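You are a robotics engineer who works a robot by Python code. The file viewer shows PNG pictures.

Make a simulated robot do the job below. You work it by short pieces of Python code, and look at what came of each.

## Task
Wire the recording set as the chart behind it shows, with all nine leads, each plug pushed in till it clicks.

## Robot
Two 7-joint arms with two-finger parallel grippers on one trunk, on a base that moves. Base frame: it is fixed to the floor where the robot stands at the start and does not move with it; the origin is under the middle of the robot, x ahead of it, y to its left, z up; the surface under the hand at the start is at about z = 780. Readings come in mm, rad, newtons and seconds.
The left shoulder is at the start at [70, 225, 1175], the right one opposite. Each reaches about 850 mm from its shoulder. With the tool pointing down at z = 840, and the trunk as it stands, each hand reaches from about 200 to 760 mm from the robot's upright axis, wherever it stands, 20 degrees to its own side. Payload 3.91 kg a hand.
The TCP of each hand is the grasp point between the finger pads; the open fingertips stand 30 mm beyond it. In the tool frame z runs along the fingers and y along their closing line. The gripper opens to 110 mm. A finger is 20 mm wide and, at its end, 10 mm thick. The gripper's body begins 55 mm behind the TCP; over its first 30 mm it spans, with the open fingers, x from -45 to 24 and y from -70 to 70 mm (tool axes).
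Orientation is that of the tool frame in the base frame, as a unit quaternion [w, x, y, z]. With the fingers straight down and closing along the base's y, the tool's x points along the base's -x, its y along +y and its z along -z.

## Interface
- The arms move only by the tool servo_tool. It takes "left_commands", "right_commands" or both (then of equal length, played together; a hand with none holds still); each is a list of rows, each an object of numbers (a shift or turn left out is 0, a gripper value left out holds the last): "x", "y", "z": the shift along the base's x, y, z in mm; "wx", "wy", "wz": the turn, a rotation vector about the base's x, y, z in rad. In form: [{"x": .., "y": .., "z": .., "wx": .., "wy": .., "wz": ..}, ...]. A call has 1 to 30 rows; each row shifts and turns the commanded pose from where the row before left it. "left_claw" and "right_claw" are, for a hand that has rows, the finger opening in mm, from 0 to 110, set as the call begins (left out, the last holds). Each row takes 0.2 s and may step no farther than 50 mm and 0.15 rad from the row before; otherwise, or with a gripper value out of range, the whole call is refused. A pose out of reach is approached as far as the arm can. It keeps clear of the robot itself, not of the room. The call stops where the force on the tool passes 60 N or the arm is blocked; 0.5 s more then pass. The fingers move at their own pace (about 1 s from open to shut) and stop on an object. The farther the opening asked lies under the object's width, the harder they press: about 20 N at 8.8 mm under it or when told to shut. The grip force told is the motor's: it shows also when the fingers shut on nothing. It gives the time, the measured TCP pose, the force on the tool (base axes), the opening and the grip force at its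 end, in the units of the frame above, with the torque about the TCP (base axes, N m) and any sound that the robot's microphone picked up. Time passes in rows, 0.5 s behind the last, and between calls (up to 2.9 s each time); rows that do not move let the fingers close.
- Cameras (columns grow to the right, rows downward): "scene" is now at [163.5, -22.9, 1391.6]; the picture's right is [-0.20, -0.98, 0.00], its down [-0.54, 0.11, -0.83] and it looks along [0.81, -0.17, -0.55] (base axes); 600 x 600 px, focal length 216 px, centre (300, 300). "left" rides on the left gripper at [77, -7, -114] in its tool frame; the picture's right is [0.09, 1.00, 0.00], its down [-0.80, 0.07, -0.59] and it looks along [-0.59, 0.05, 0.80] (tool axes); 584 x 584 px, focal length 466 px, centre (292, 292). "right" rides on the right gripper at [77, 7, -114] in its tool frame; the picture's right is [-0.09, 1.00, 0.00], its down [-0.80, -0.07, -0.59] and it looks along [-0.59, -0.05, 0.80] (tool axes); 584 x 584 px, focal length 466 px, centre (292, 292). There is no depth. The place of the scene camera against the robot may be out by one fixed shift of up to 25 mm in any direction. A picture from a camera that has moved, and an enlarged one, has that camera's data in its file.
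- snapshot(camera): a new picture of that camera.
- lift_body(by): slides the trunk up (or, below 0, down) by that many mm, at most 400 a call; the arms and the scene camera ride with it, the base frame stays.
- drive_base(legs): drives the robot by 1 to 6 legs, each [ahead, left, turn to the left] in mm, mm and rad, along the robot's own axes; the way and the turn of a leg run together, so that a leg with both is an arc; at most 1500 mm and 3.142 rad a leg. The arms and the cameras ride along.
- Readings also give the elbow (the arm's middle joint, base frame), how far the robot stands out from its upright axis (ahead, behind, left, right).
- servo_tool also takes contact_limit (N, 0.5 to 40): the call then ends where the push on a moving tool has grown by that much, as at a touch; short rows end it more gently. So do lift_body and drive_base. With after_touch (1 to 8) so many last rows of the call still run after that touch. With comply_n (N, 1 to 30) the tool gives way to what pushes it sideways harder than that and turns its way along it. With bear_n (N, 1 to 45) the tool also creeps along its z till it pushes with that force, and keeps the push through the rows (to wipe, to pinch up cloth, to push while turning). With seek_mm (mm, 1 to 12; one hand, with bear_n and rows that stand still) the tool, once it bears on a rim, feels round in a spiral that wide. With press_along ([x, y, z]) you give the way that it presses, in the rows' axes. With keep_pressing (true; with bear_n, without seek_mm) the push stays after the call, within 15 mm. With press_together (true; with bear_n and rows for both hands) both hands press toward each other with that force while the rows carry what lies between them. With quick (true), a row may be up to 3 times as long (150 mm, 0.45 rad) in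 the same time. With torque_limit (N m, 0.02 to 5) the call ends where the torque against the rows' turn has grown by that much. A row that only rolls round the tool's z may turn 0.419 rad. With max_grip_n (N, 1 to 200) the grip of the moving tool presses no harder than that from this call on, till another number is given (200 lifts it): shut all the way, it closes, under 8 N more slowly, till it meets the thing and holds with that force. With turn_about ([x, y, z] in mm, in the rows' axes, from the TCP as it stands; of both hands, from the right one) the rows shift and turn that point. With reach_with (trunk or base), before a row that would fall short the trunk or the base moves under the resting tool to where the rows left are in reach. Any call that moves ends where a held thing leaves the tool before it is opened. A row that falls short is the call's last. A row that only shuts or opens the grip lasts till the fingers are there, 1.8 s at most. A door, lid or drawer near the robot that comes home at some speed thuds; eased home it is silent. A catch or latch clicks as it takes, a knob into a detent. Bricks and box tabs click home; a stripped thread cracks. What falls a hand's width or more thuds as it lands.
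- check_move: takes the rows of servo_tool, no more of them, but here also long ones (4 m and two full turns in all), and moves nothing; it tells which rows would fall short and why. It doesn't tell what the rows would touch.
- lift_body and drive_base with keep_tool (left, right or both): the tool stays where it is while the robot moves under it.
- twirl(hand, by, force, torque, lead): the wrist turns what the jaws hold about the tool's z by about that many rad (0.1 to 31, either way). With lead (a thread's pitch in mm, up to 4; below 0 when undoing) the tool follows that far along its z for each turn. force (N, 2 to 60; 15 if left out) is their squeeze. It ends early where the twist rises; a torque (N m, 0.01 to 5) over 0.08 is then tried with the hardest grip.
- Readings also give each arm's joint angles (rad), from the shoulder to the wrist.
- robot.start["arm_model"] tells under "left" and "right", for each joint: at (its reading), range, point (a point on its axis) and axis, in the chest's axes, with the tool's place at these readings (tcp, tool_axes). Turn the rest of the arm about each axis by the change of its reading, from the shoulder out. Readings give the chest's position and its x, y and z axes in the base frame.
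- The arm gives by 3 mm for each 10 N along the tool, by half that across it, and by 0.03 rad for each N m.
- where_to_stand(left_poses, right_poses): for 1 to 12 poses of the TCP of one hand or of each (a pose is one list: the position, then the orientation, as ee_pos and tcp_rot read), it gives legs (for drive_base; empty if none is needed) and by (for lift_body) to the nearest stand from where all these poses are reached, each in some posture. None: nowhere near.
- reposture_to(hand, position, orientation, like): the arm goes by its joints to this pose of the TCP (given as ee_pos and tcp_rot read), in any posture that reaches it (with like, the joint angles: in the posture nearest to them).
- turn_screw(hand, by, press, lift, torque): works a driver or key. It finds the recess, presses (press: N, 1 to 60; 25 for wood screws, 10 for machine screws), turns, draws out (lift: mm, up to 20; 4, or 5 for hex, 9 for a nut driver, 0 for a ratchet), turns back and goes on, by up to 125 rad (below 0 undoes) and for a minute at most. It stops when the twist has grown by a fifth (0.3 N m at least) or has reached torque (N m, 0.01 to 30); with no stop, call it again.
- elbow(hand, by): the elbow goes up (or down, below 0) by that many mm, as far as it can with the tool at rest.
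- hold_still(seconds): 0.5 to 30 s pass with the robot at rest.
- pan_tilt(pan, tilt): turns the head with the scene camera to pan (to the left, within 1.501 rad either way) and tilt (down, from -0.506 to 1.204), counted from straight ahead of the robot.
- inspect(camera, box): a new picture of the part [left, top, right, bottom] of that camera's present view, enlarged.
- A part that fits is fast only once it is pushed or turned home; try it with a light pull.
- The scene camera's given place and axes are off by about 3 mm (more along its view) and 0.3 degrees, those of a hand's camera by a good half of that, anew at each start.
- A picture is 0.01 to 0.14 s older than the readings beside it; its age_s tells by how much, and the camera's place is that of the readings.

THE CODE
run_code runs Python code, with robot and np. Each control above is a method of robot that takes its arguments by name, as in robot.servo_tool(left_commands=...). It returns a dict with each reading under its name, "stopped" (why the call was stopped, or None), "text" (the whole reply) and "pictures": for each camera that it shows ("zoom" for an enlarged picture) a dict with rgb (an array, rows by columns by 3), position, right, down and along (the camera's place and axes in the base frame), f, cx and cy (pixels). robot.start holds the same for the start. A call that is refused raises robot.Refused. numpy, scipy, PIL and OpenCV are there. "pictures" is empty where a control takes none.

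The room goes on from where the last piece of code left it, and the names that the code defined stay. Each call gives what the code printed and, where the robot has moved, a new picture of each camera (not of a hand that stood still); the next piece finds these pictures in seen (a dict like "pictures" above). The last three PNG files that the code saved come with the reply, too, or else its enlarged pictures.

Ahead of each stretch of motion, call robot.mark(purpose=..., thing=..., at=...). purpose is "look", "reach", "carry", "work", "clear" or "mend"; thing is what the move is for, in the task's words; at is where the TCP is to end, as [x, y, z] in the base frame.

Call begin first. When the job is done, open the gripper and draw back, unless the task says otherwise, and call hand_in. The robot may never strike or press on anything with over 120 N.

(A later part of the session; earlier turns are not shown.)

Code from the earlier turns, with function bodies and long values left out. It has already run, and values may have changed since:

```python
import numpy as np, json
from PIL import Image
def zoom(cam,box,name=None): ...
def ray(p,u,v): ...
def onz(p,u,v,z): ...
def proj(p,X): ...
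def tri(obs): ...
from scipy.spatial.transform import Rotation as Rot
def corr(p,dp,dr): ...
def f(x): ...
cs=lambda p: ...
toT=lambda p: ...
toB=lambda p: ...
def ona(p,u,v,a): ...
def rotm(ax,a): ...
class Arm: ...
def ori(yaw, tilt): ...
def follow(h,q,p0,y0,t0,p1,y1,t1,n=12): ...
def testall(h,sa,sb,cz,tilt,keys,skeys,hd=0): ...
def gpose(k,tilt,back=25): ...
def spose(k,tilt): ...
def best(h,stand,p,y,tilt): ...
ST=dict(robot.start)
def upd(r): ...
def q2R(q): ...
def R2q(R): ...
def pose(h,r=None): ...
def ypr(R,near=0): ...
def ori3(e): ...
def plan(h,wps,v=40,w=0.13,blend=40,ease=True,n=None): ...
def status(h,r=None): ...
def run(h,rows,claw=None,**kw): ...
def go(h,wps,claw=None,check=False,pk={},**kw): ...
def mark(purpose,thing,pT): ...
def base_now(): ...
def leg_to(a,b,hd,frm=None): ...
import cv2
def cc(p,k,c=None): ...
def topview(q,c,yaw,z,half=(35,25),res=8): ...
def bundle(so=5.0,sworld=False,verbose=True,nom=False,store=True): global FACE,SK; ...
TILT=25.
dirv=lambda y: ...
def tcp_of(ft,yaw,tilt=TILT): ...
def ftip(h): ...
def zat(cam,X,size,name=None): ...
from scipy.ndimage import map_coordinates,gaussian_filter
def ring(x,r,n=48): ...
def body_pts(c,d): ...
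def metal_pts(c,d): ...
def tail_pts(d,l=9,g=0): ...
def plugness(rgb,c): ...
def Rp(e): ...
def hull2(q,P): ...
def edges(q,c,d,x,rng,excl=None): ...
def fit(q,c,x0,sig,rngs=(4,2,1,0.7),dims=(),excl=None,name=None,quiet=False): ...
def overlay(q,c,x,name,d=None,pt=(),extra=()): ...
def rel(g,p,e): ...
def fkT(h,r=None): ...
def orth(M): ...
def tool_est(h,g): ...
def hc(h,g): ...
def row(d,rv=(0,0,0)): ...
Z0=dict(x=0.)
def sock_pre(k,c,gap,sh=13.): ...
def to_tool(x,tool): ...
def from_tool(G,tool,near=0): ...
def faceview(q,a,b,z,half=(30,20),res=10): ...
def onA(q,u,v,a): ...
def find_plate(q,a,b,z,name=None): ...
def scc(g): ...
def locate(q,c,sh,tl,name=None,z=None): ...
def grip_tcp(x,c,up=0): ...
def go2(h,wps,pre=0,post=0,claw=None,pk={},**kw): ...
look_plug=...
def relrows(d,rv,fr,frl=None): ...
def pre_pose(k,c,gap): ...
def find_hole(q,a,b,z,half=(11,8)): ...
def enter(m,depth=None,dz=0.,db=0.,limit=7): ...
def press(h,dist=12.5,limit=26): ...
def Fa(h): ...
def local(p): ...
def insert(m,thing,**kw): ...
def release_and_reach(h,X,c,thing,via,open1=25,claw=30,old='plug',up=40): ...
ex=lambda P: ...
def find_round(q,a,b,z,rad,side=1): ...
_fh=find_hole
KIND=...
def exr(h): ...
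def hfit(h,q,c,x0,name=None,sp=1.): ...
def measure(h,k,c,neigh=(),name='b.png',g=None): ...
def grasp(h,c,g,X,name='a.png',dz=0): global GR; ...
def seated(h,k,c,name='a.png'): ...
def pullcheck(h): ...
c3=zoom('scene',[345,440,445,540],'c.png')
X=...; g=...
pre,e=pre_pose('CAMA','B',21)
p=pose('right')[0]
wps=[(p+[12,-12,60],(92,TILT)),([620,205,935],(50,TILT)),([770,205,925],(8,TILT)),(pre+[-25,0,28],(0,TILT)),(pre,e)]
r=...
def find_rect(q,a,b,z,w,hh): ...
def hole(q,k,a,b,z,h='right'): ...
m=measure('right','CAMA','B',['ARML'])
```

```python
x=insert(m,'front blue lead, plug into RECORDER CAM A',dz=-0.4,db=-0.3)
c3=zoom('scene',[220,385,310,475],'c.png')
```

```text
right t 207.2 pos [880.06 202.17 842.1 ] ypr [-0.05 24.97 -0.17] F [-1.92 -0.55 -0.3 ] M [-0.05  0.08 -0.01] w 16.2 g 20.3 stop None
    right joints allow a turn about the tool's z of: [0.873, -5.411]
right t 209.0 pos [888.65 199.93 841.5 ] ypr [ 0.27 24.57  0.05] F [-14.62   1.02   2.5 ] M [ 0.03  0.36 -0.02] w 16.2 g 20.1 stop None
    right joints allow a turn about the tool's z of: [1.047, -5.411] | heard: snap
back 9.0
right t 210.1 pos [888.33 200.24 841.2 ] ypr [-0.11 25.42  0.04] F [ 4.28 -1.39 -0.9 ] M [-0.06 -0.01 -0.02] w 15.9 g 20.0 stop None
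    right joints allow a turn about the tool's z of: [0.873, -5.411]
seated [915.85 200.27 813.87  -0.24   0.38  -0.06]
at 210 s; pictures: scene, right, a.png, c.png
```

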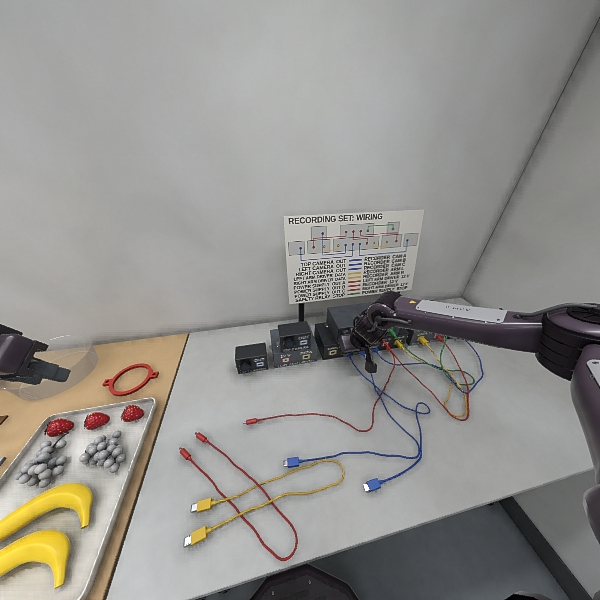

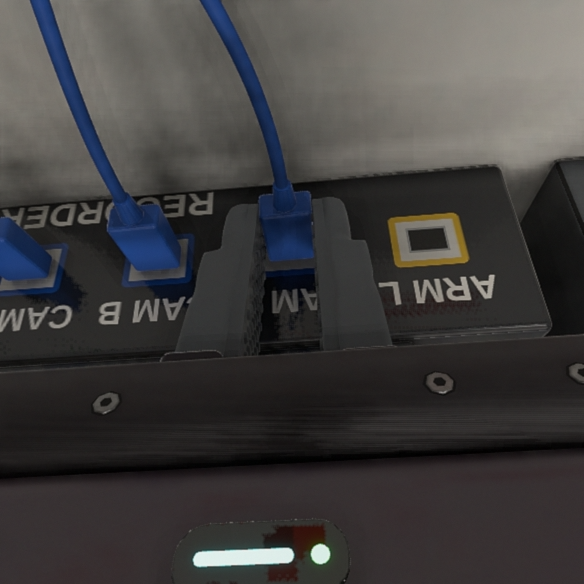

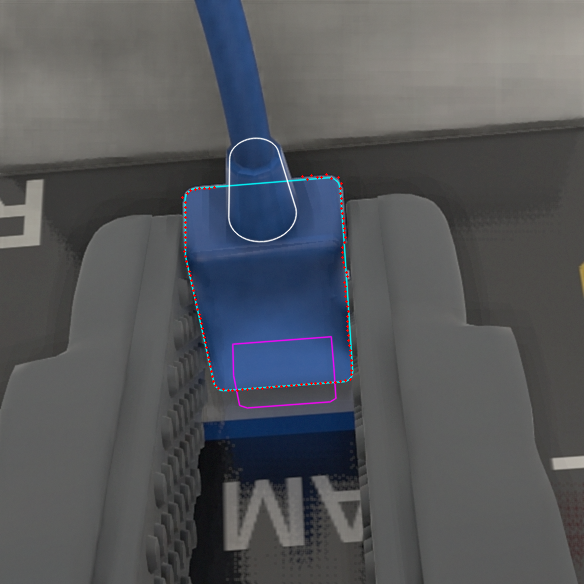

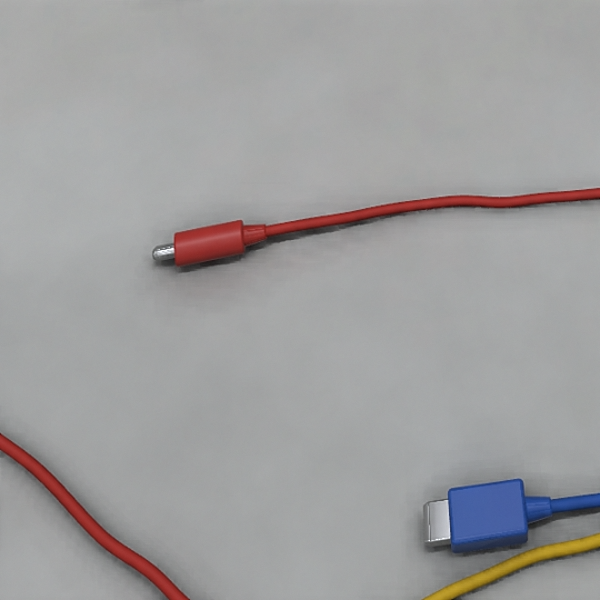

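```python
def pullcheck(h):
    d=0.47*max(-Fa(h),0)+1.8;print('back',round(d,1))
    return run(h,[row([-d*f,0,0.6*f],[0,0.011*f,0]) for f in(.4,.4,.2)]+[Z0]*2)
X=locate(scc(c3),'R',(175,248),(266,232),'b.png')
pre=grip_tcp(X,'R',40)
g,X=release_and_reach('right',X,'R','rear left red lead, second plug',[([795,340,925],(35,TILT)),(pre+[5,-45,30],(X[3]-10,TILT))],open1=26,claw=26,old='front blue lead, first plug')
```

```text
fit R [749.22 549.22 786.07  89.6    0.    -0.  ] n 123 med res 0.28
16 every row is in reach
right t 211.8 pos [884.44 201.13 841.7 ] ypr [-0.11 25.42  0.04] F [0.03 0.22 0.4 ] M [-0.04  0.04  0.  ] w 26.2 g 0.0 stop None
    right joints allow a turn about the tool's z of: [0.873, -5.411]
right t 215.5 pos [749.72 524.21 852.6 ] ypr [89.46 24.53  0.48] F [-0.25 -0.82 -0.5 ] M [0.03 0.01 0.  ] w 26.2 g 0.1 stop None
    right joints allow a turn about the tool's z of: [1.92, -4.712]
fit R [750.59 548.63 786.35  89.85   0.    -0.  ] n 121 med res 0.028
at 215 s; pictures: scene, right, b.png, a.png
```

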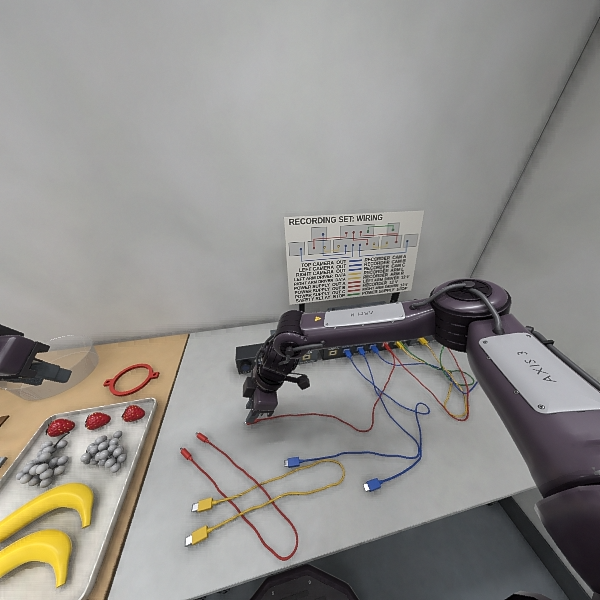

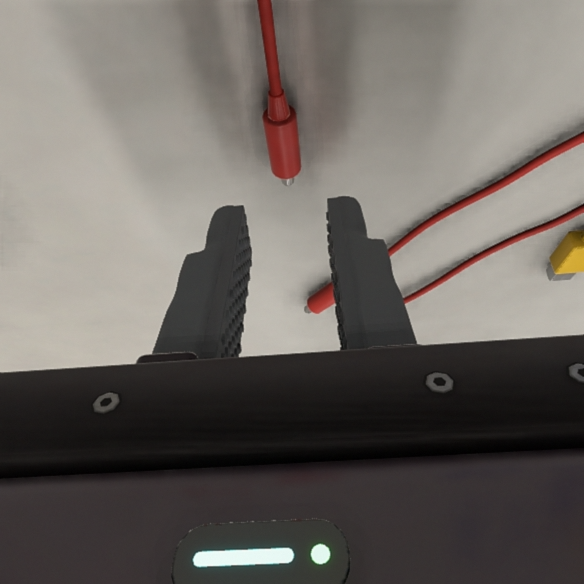

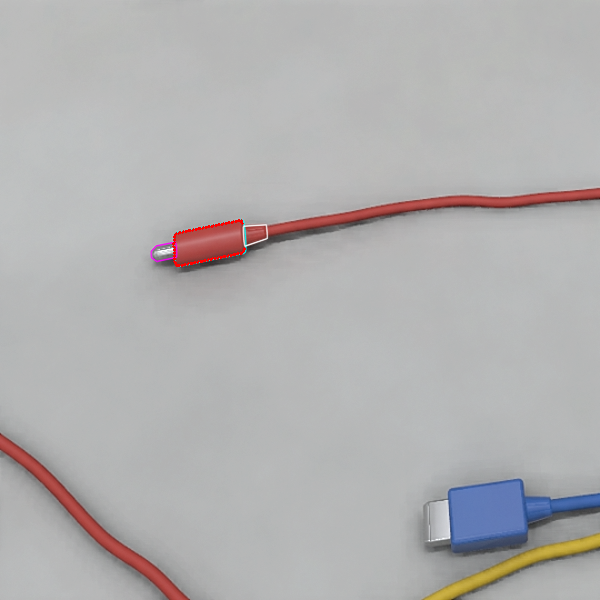

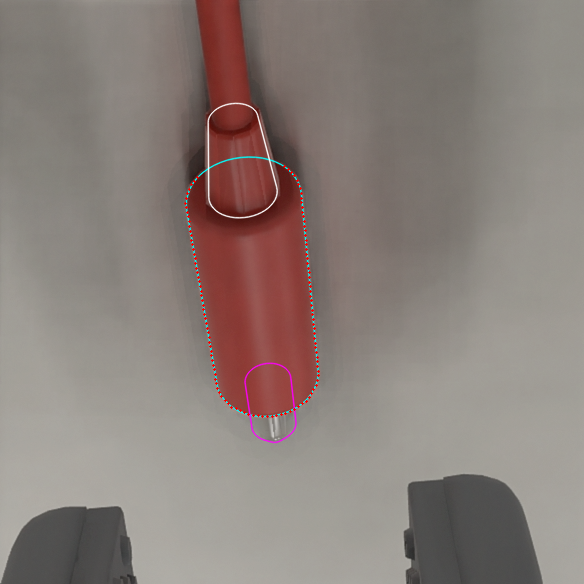

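```python
x=grasp('right','R',g,X,dz=-0.3)
pre,e=pre_pose('OUTB','R',21);pre[1]+=1.5;print(pre,e)
p=pose('right')[0]
wps=[(p+[5,-15,85],(82,TILT)),([800,330,975],(30,TILT)),(pre+[-25,25,30],(0,TILT)),(pre,e)]
r=go('right',wps,check=True)
if 'every row' in r['text'] and 9<ST['right_width']<13:
    mark('carry','rear left red lead, plug to POWER SUPPLY OUT B',pre+[31,0,0])
    r=go2('right',wps)
    m=measure('right','OUTB','R',['OUTA'])
```

```text
descend [  0.18  -2.31 -40.35] [ 0.46 -0.4   0.25]
right t 216.7 pos [751.1  522.36 811.9 ] ypr [90.1  24.87 -0.19] F [-0.35 -0.22  1.1 ] M [-0.03  0.02  0.01] w 25.9 g 0.0 stop None
    right joints allow a turn about the tool's z of: [2.094, -4.538]
right t 217.7 pos [750.68 522.32 812.  ] ypr [90.18 25.3  -0.22] F [-0.13  0.06 -0.1 ] M [-0.01 -0.03 -0.01] w 10.8 g 19.7 stop None
    right joints allow a turn about the tool's z of: [2.094, -4.538]
in grip [750.36 549.13 787.11  90.06   0.15  -0.18] expected [750.35 548.71 786.19  90.06   0.22  -0.18]
shoulder from tip centre [13.91 -0.01  2.25] tip centre z 784.9
[855.37 152.52 909.96] [-0.   25.08  0.  ]
17 every row is in reach
right t 222.3 pos [855.71 151.66 910.1 ] ypr [ 0.2  24.98 -0.22] F [-0.28 -0.41  0.2 ] M [-0.01 -0.03  0.02] w 10.8 g 20.2 stop None
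    right joints allow a turn about the tool's z of: [0.873, -5.236]
plug [881.65 152.01 885.5    0.04  -0.01  -0.18] from grip [881.68 152.12 885.52   0.16  -0.01  -0.18]
hole [151.23 885.33   6.51   6.51]
OUTA [201.15 885.39   6.56   6.56] face at 912.79
socket [912.62 151.22 885.26] socket - tip [21.47 -0.79 -0.23]
at 222 s; pictures: scene, right, a.png, b.png
```

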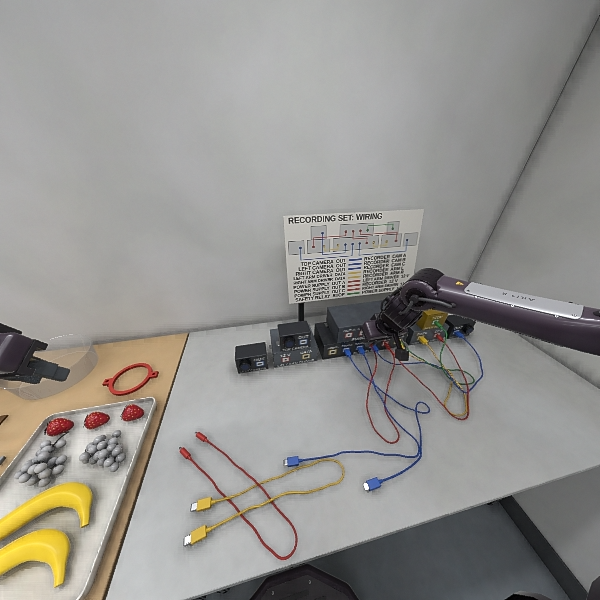

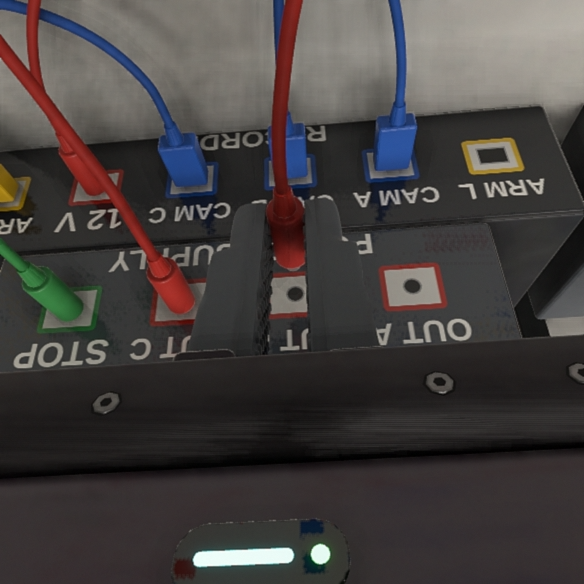

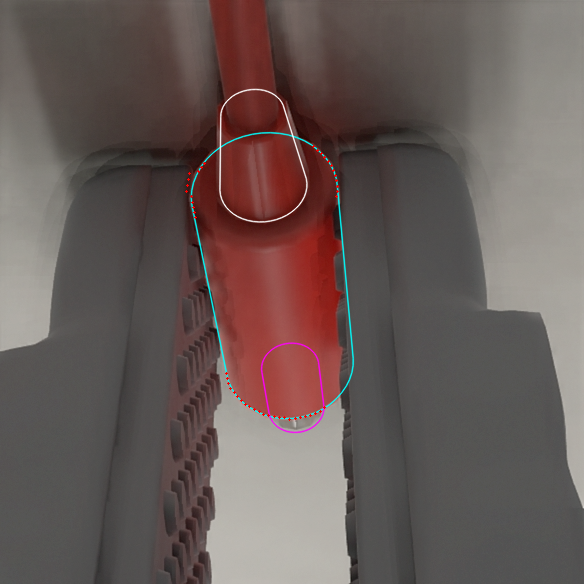

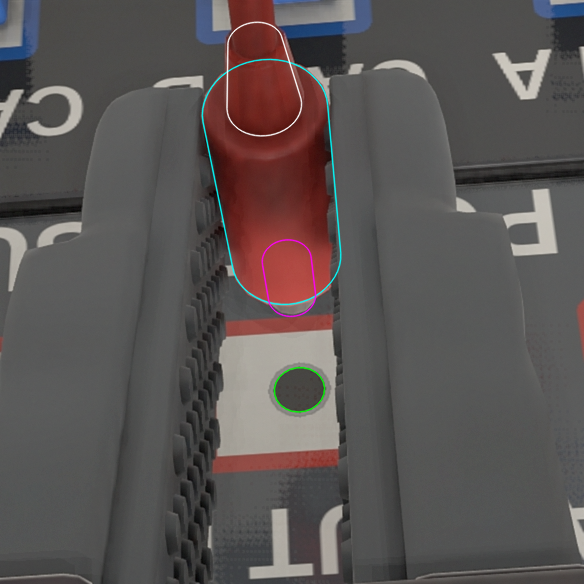

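```python
x=insert(m,'rear left red lead, plug into POWER SUPPLY OUT B',dz=0.2)
c3=zoom('scene',[170,410,350,590],'b.png')
c4=zoom('scene',[265,435,325,495],'c.png')
```

```text
right t 224.2 pos [881.49 151.39 908.9 ] ypr [-0.28 24.74 -0.16] F [-2.56  0.07 -0.5 ] M [ 0.01  0.08 -0.02] w 10.8 g 20.3 stop None
    right joints allow a turn about the tool's z of: [0.873, -5.236]
right t 226.1 pos [889.54 152.25 908.7 ] ypr [-0.18 24.62 -0.08] F [-12.9    0.02   2.  ] M [0.03 0.34 0.05] w 10.8 g 20.0 stop None
    right joints allow a turn about the tool's z of: [1.047, -5.236] | heard: snap
back 7.9
right t 227.1 pos [889.29 152.37 908.5 ] ypr [-0.29 25.23 -0.19] F [ 0.95  0.32 -2.6 ] M [-0.02 -0.01 -0.01] w 10.8 g 19.8 stop None
    right joints allow a turn about the tool's z of: [1.047, -5.236]
seated [914.88 151.81 884.    -0.2    0.25  -0.2 ]
at 227 s; pictures: scene, right, a.png, b.png, c.png
```

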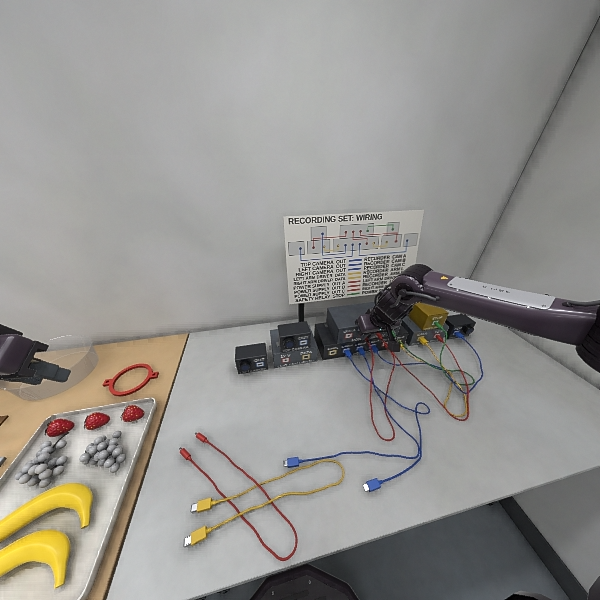

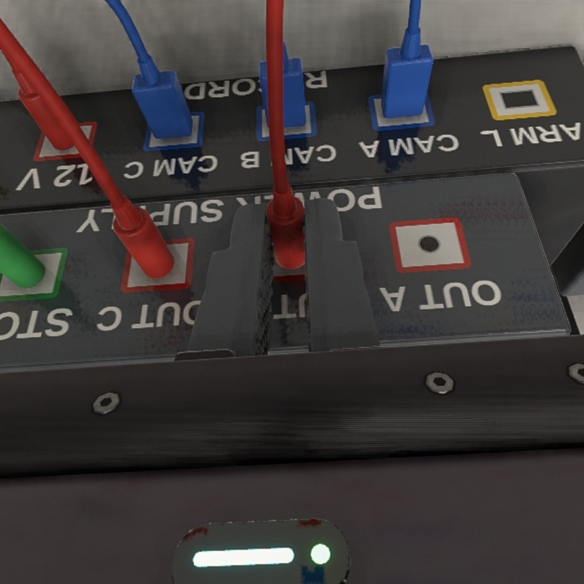

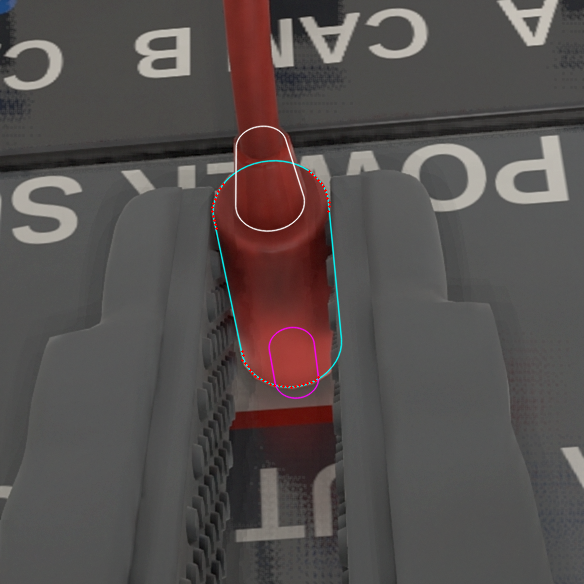

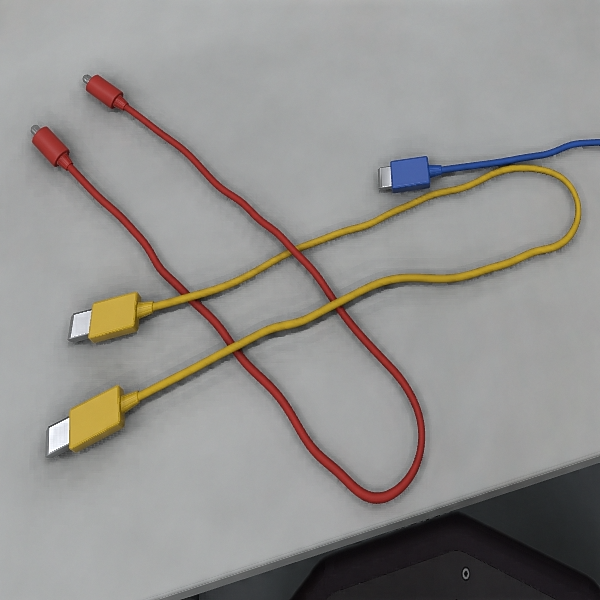

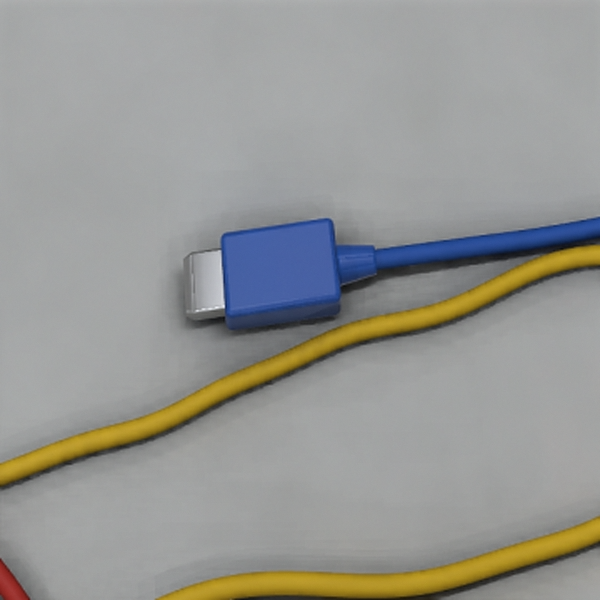

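```python
X=locate(scc(c4),'B',(224,275),(376,261),'b.png')
p=pose('right')[0];pre=grip_tcp(X,'B',25)+40*dirv(X[3])
wps=[(p+[-28,0,50],(0,TILT)),([760,280,955],(38,TILT)),(pre+[10,-30,45],(X[3]-10,TILT)),(pre,(X[3],TILT))]
r=go('right',wps,check=True)
if 'every row' in r['text']:
    mark('clear','rear left red lead, second plug',wps[0][0]);run('right',[Z0],claw=22)
    mark('reach','middle blue lead, second plug',grip_tcp(X,'B'))
    r=go2('right',wps)
    g,X=look_plug('right','B',X)
    q=hc('right',g)
    gg=dict(robot.snapshot(camera='right')['pictures']['right']);gg['tool']=g['tool']
    im=np.ascontiguousarray(topview(hc('right',gg),X[:3],X[3],782,(50,40),6))
    for s in(-1,1):cv2.rectangle(im,(300+18*6,240+s*11*6),(300+36*6,240+s*22*6),(0,255,0),1)
    Image.fromarray(im).save('c.png')
```

```text
fit B [635.28 455.13 784.95  85.31   0.    -0.  ] n 124 med res 0.072
16 every row is in reach
right t 228.3 pos [887.12 151.31 910.1 ] ypr [-0.29 25.12 -0.21] F [-0.06  0.19  0.2 ] M [ 0.   -0.03 -0.01] w 21.9 g 0.0 stop None
    right joints allow a turn about the tool's z of: [1.047, -5.236]
right t 232.5 pos [636.38 469.66 838.3 ] ypr [85.33 24.86  0.01] F [-0.72 -0.67 -0.3 ] M [ 0.03 -0.01  0.02] w 21.9 g 0.1 stop None
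    right joints allow a turn about the tool's z of: [1.745, -4.712]
fit B [637.96 455.54 784.64  85.39   0.    -0.  ] n 125 med res 0.069
at 233 s; pictures: scene, right, b.png, a.png, c.png
```

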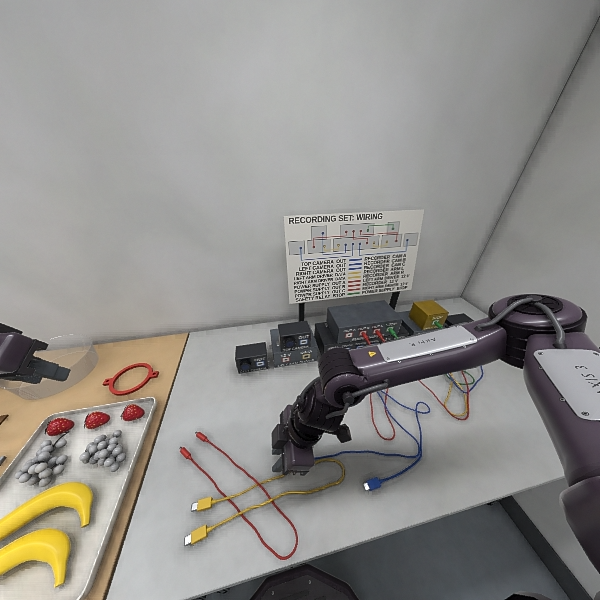

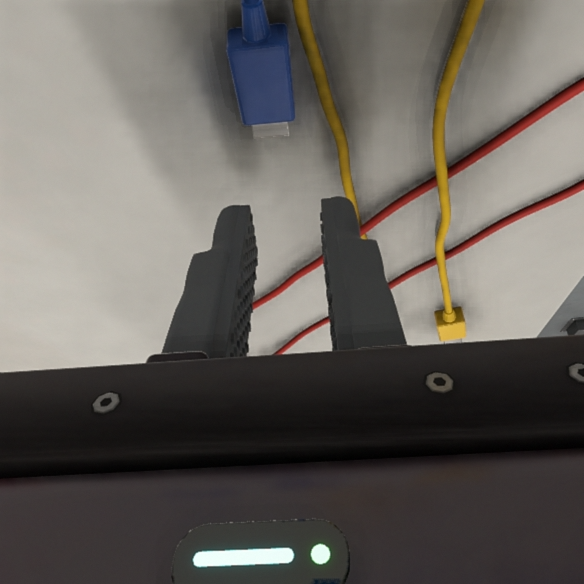

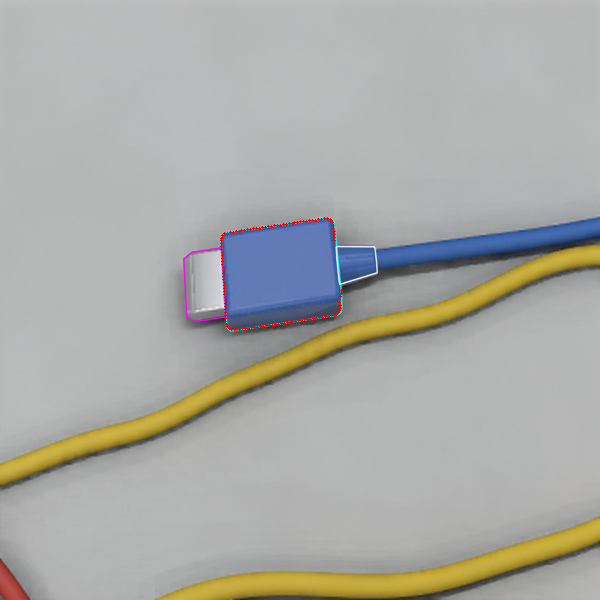

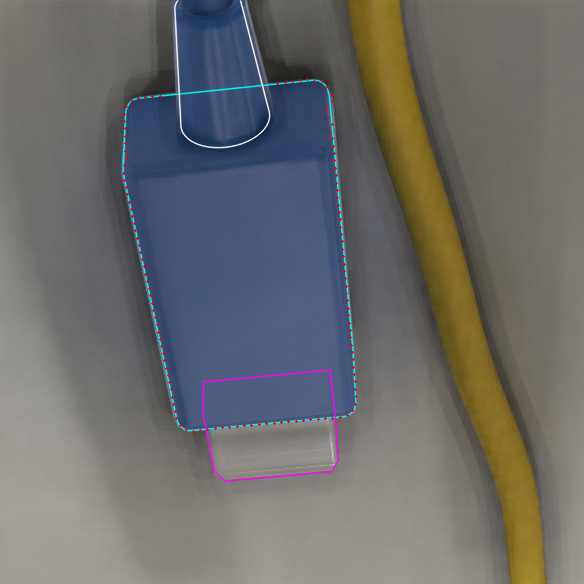

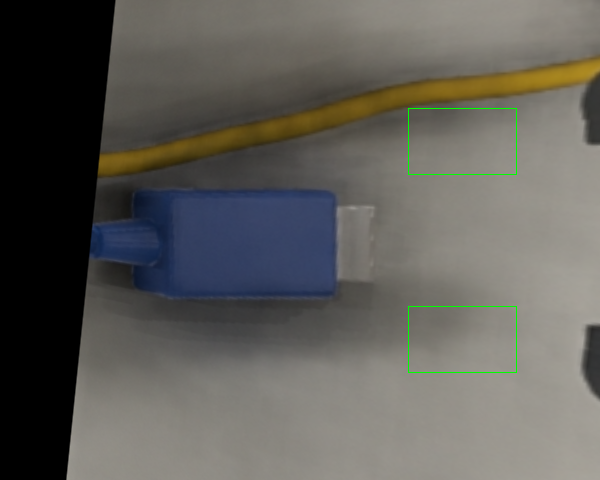

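```python
p,R=g['tool'];tgt=grip_tcp(X,'B',0);d=tgt+40*dirv(X[3])-p;rv=Rot.from_matrix(ori(X[3],TILT)@R.T).as_rotvec();print(d,np.degrees(rv))
rows=relrows(d,rv,[.3,.4,.22,.08],[.4,.4,.2,0])+[row(-40*dirv(X[3])*f) for f in(.05,.15,.2,.2,.2,.14,.06)]
r=run('right',rows)
g2=zat('right',X[:3]-10*dirv(X[3]),170);X2=fit(hc('right',g2),'B',X,(3,3,.8,5,.01,.01),rngs=(3,2,1,.7),name='a.png')
p,R=g2['tool'];print('left to go',(grip_tcp(X2,'B')-p)@Rp([X2[3],0,0]))
```

```text
[  3.14  -0.29 -26.71] [ 0.16 -0.04  0.03]
right t 235.1 pos [636.2  430.06 811.3 ] ypr [85.48 25.55 -0.05] F [0.3  2.53 4.2 ] M [ 0.07 -0.09  0.05] w 21.9 g 0.1 stop None
    right joints allow a turn about the tool's z of: [1.745, -4.363]
fit B [638.31 455.49 784.95  85.32  -0.    -0.  ] n 123 med res 0.053
left to go [-0.56  0.02  0.84]
at 235 s; pictures: scene, right, a.png
```

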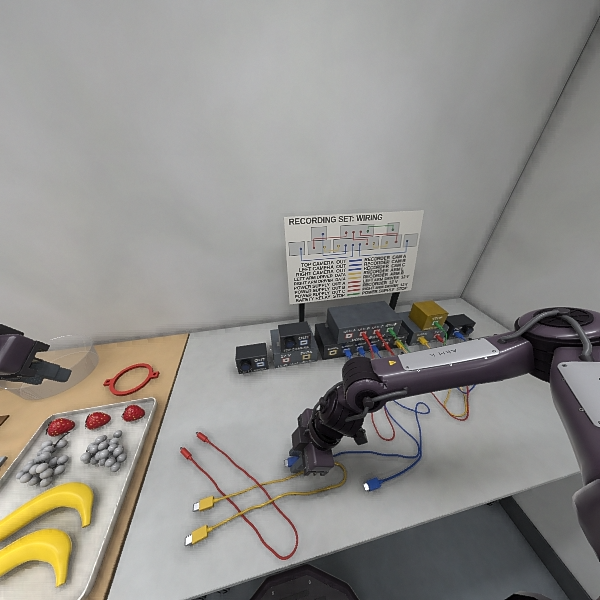

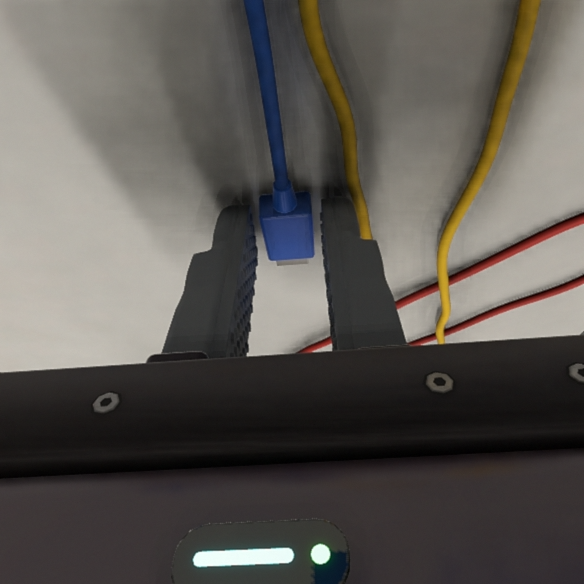

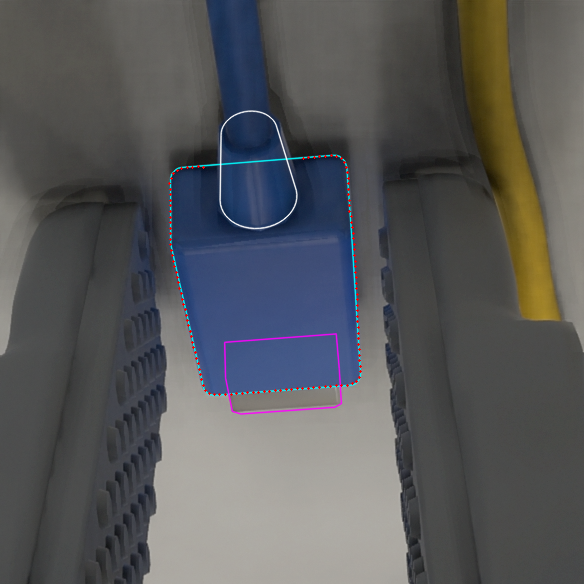

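```python
X=X2
r=run('right',[row([0,0,1.3]),Z0],claw=0)
if r['right_finger_force']<18: r=run('right',[Z0]*2)
g=zat('right',X[:3]-10*dirv(X[3]),150);q=hc('right',g);p,R=g['tool']
Rg=ori(X[3],TILT);x0=from_tool((Rg.T@(X[:3]-grip_tcp(X,'B',-.3)),Rg.T@Rp([X[3],0,0])),g['tool'],X[3])
x=hfit('right',q,'B',x0,'a.png');print(x,x0);GR=to_tool(x,g['tool'])
pre,e=pre_pose('LCAM','B',21);pre[1]+=1;print(pre,e)
p=pose('right')[0]
wps=[(p+[10,0,60],(78,TILT)),([745,475,900],(25,TILT)),(pre+[-35,0,20],(2,TILT)),(pre,e)]
r=go('right',wps,check=True)
if 'every row' in r['text'] and 15<ST['right_width']<17.5:
    mark('carry','middle blue lead, plug to LEFT CAMERA OUT',pre+[30,0,0])
    r=go2('right',wps,pk=dict(v=30))
    m=measure('right','LCAM','B',['L12'])
```

```text
right t 235.8 pos [636.05 428.64 811.  ] ypr [85.62 25.15  0.18] F [0.15 0.48 2.  ] M [ 0.07 -0.03 -0.03] w 15.9 g 20.0 stop None
    right joints allow a turn about the tool's z of: [1.745, -4.363]
[638.34 455.44 784.49  85.06  -0.25   0.13] [637.97 454.64 784.24  85.62   0.15   0.1 ]
[855.31 502.06 841.6 ] [ 0.57 25.4  -0.03]
15 every row is in reach
right t 239.5 pos [857.11 501.36 841.7 ] ypr [ 0.52 25.68 -0.18] F [ 0.76 -0.37 -0.2 ] M [-0.03 -0.    0.02] w 15.7 g 20.1 stop None
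    right joints allow a turn about the tool's z of: [3.316, -6.283]
plug [884.75 501.28 815.17  -0.06   0.69  -0.08] from grip [884.27 501.29 815.39  -0.13   0.3   -0.09]
hole [501.93 815.86  13.25   5.58]
L12 [417.6 816.    6.5   6.5] face at 913.9
socket [913.43 501.89 815.36] socket - tip [19.69  0.63  0.09]
at 240 s; pictures: scene, right, a.png, b.png
```

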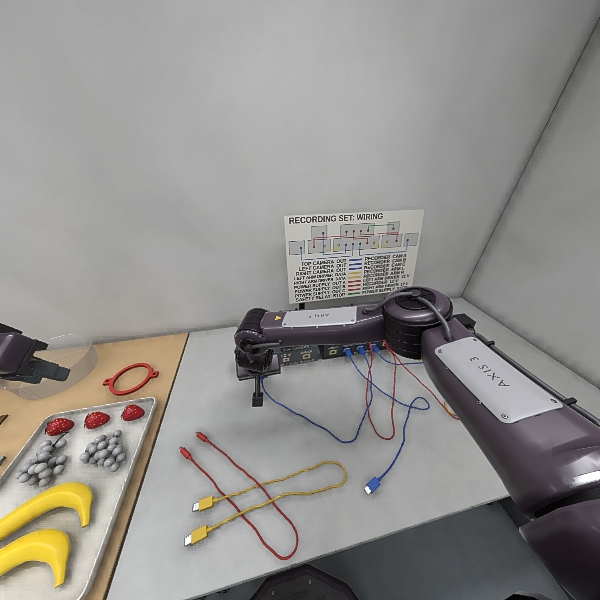

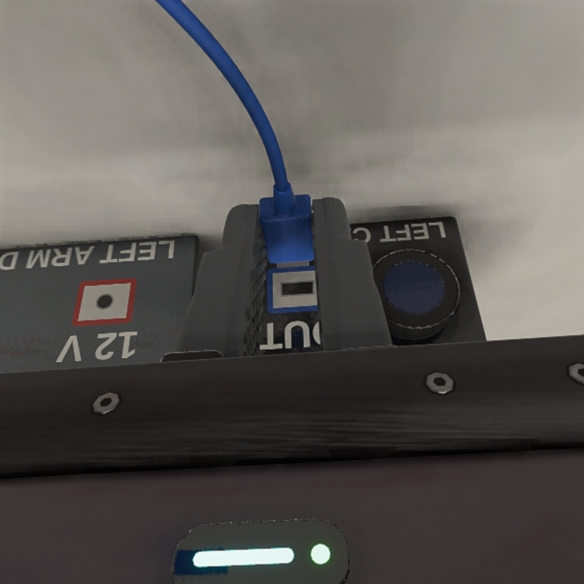

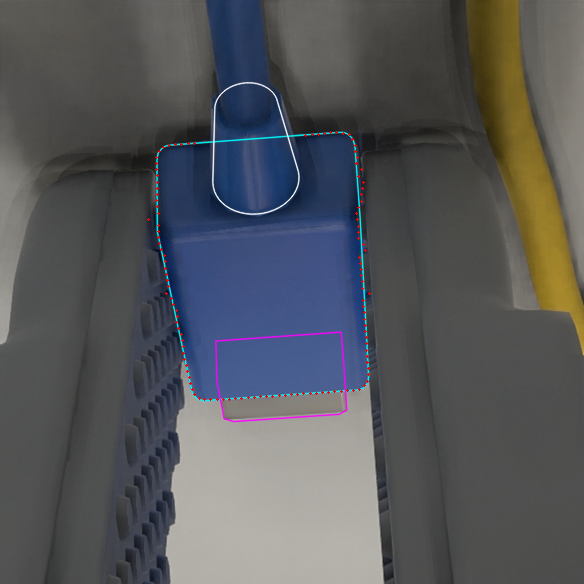

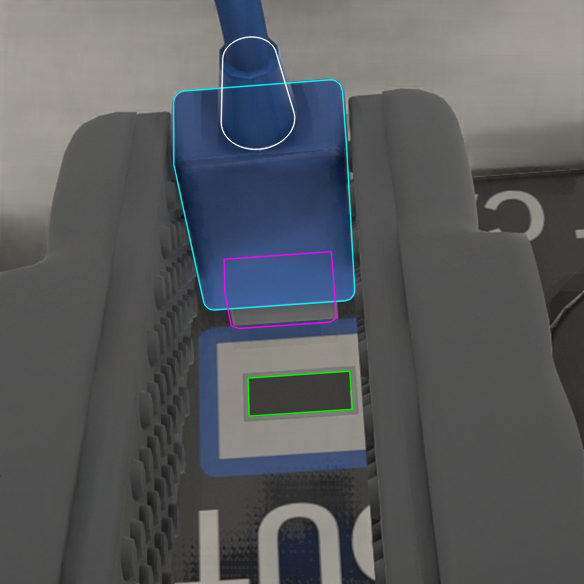

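```python
x=insert(m,'middle blue lead, plug into LEFT CAMERA OUT',dz=-0.4,db=-0.2)
c3=zoom('scene',[165,480,255,570],'c.png')
```

```text
right t 241.4 pos [879.73 503.82 840.1 ] ypr [ 0.5  25.17 -0.02] F [-0.54 -0.29 -0.8 ] M [-0.02  0.02  0.01] w 15.7 g 20.3 stop None
    right joints allow a turn about the tool's z of: [3.142, -6.109]
right t 243.1 pos [880.34 502.66 841.8 ] ypr [ 1.38 23.9  -0.53] F [-25.3   -3.91   2.7 ] M [-0.07  0.54  0.01] w 16.1 g 20.5 stop None
    right joints allow a turn about the tool's z of: [2.967, -6.109]
seated [907.72 502.84 814.49   0.92  -1.21  -0.47]
at 243 s; pictures: scene, right, a.png, c.png
```

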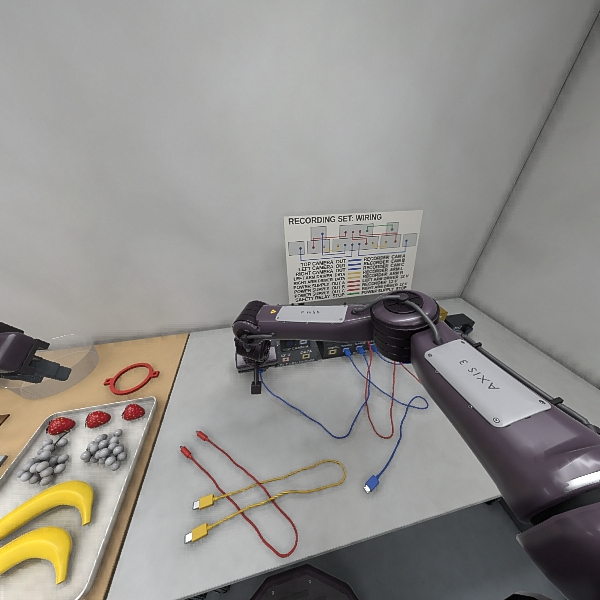

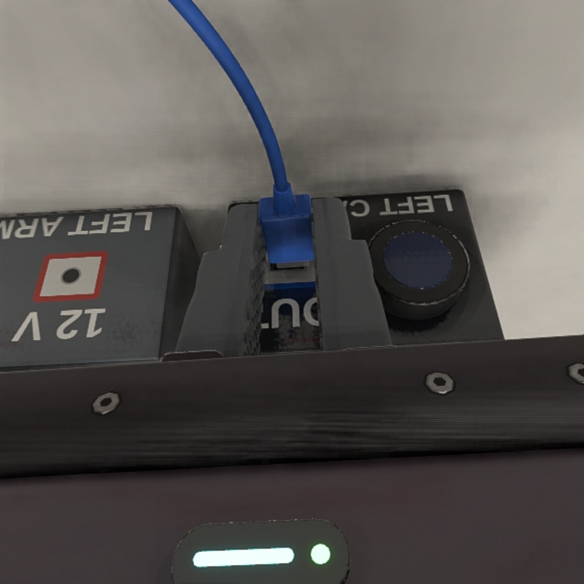

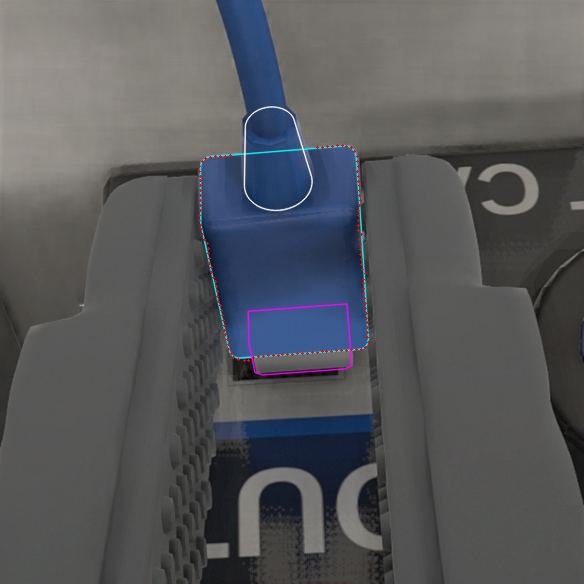

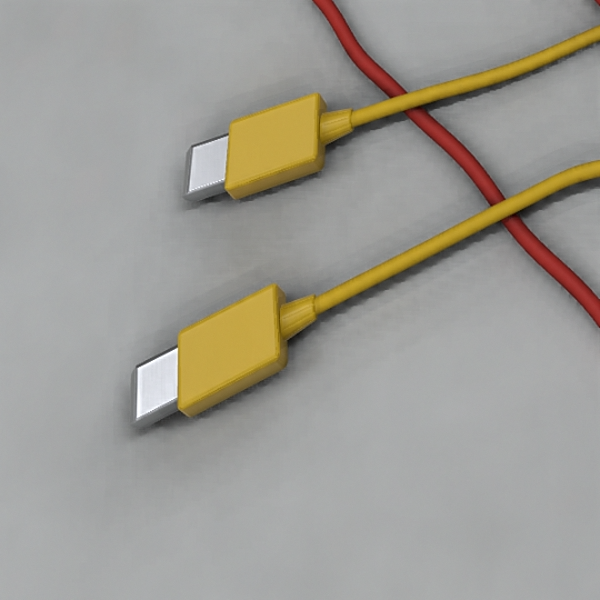

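```python
print(ST['right_joint angles'])
mark('mend','middle blue lead, plug off the rim of LEFT CAMERA OUT',pose('right')[0]-[6,0,0])
r=run('right',[row([-19*f,0,0.9*f],[0,0.013*f,0]) for f in(.3,.35,.25,.1)])
print(ST['right_joint angles'])
m=measure('right','LCAM','B',['L12'])
```

```text
[1.539, 0.093, -1.845, 1.173, -1.107, -0.293, 2.628]
right t 244.7 pos [872.66 502.88 843.4 ] ypr [ 0.62 25.03  0.05] F [0.22 0.6  0.2 ] M [-0.01 -0.    0.  ] w 16.0 g 20.5 stop None
    right joints allow a turn about the tool's z of: [3.142, -6.109]
[1.541, 0.127, -1.833, 1.26, -1.115, -0.346, 2.679]
plug [899.97 502.93 816.39   0.42   0.12   0.04] from grip [899.72 502.84 816.63   0.11  -0.39   0.05]
hole [500.74 817.11  13.25   5.5 ]
L12 [416.4  816.62   6.51   6.51] face at 913.75
socket [913.33 500.69 816.61] socket - tip [ 4.36 -2.31  0.2 ]
at 245 s; pictures: scene, right, b.png
```

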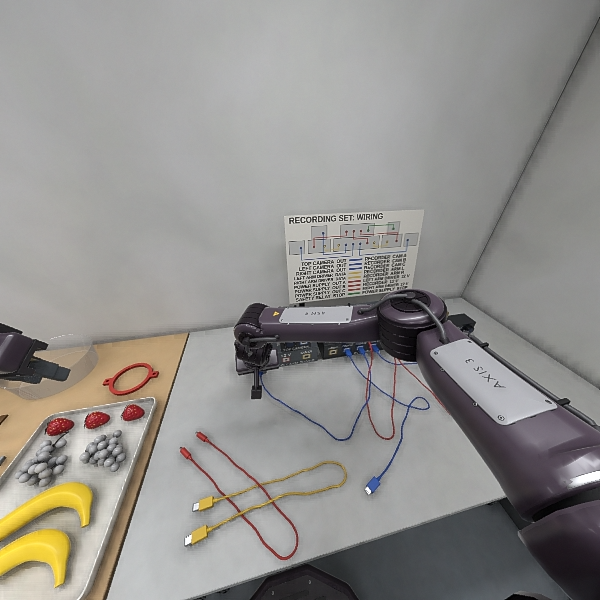

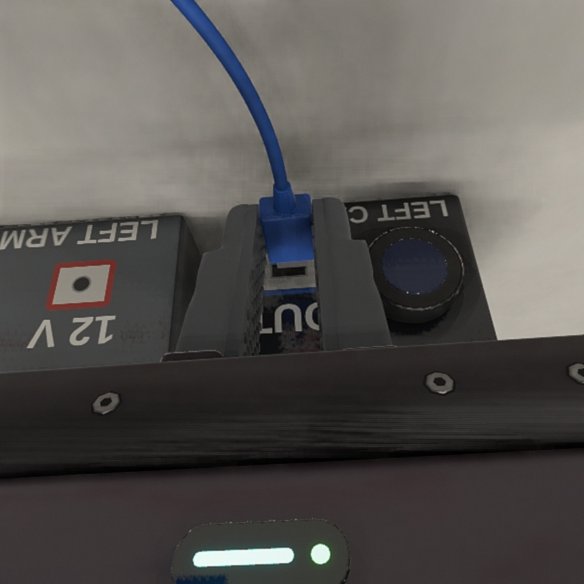

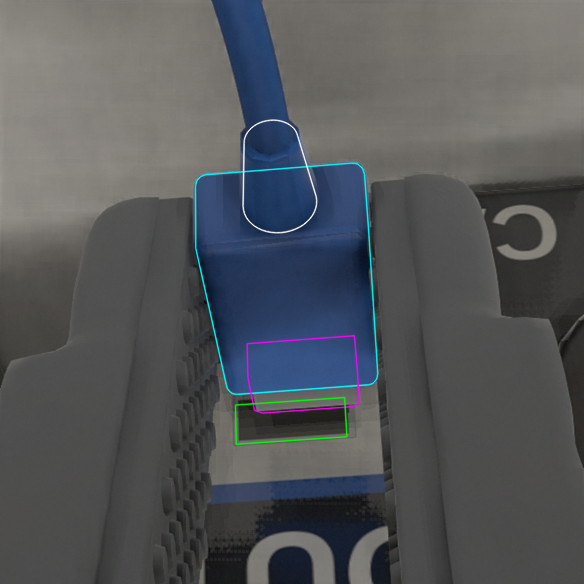

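```python
mark('work','middle blue lead, plug into LEFT CAMERA OUT',pose('right')[0]+[15,-2.3,0])
r=run('right',[row([.6,-1.1,-.1],[0,0,-.003]),row([.8,-1.1,-.1],[0,0,-.003]),row([1.5,0,0])]+[row([2,0,0])]*4,contact_limit=7)
x=seated('right','LCAM','B')
```

```text
right t 246.6 pos [882.41 501.89 840.5 ] ypr [ 0.18 24.48 -0.06] F [-4.48 -0.8  -2.3 ] M [-0.05  0.16  0.02] w 16.0 g 20.0 stop None
    right joints allow a turn about the tool's z of: [3.142, -6.109]
seated [908.94 501.62 813.34  -0.13  -0.49  -0.1 ]
at 247 s; pictures: scene, right, a.png
```

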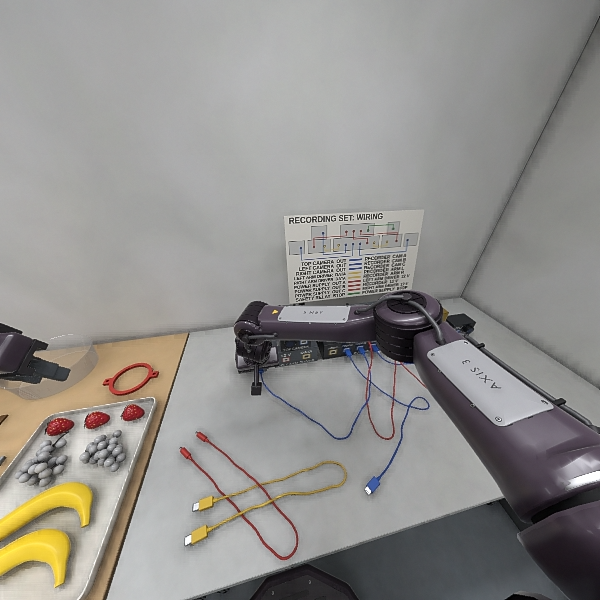

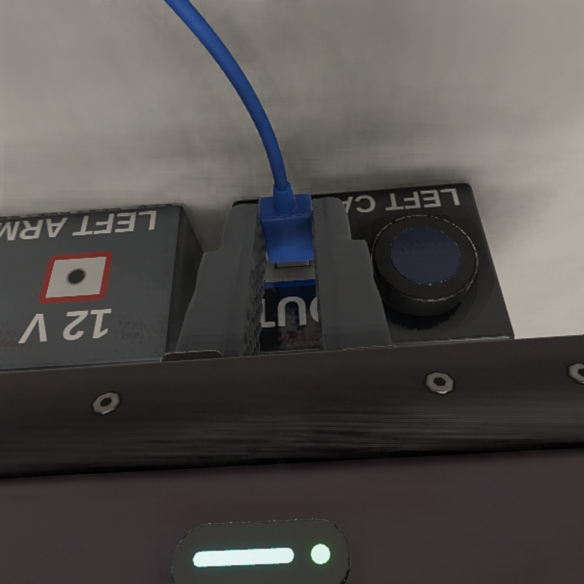

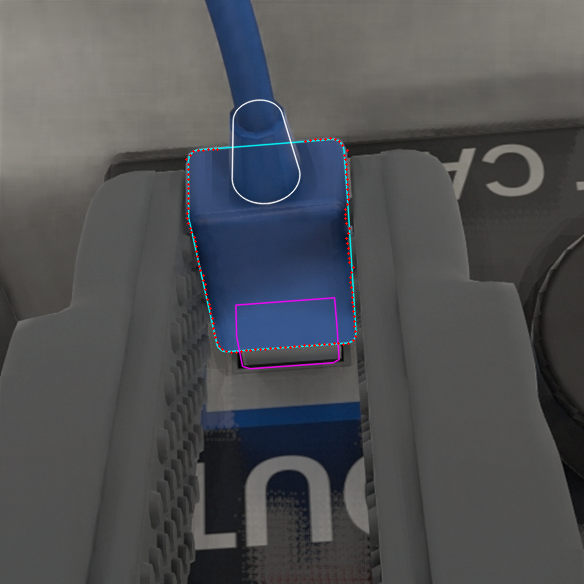

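```python
r=press('right',dist=12)
if 'heard' in r['text']: r=pullcheck('right')
x=seated('right','LCAM','B')
c3=zoom('scene',[165,480,255,570],'c.png')
```

```text
right t 248.6 pos [889.09 500.9  840.7 ] ypr [ 0.45 24.61 -0.22] F [-12.39  -1.18  -0.5 ] M [-0.03  0.36 -0.09] w 16.0 g 19.8 stop None
    right joints allow a turn about the tool's z of: [2.967, -6.109] | heard: snap
back 7.6
right t 249.6 pos [888.9  500.83 840.5 ] ypr [ 0.32 24.83 -0.15] F [ 2.86  2.46 -3.7 ] M [0.05 0.02 0.01] w 16.0 g 20.1 stop None
    right joints allow a turn about the tool's z of: [2.967, -6.109]
seated [915.81 500.83 812.7    0.02  -0.21  -0.09]
at 250 s; pictures: scene, right, a.png, c.png
```

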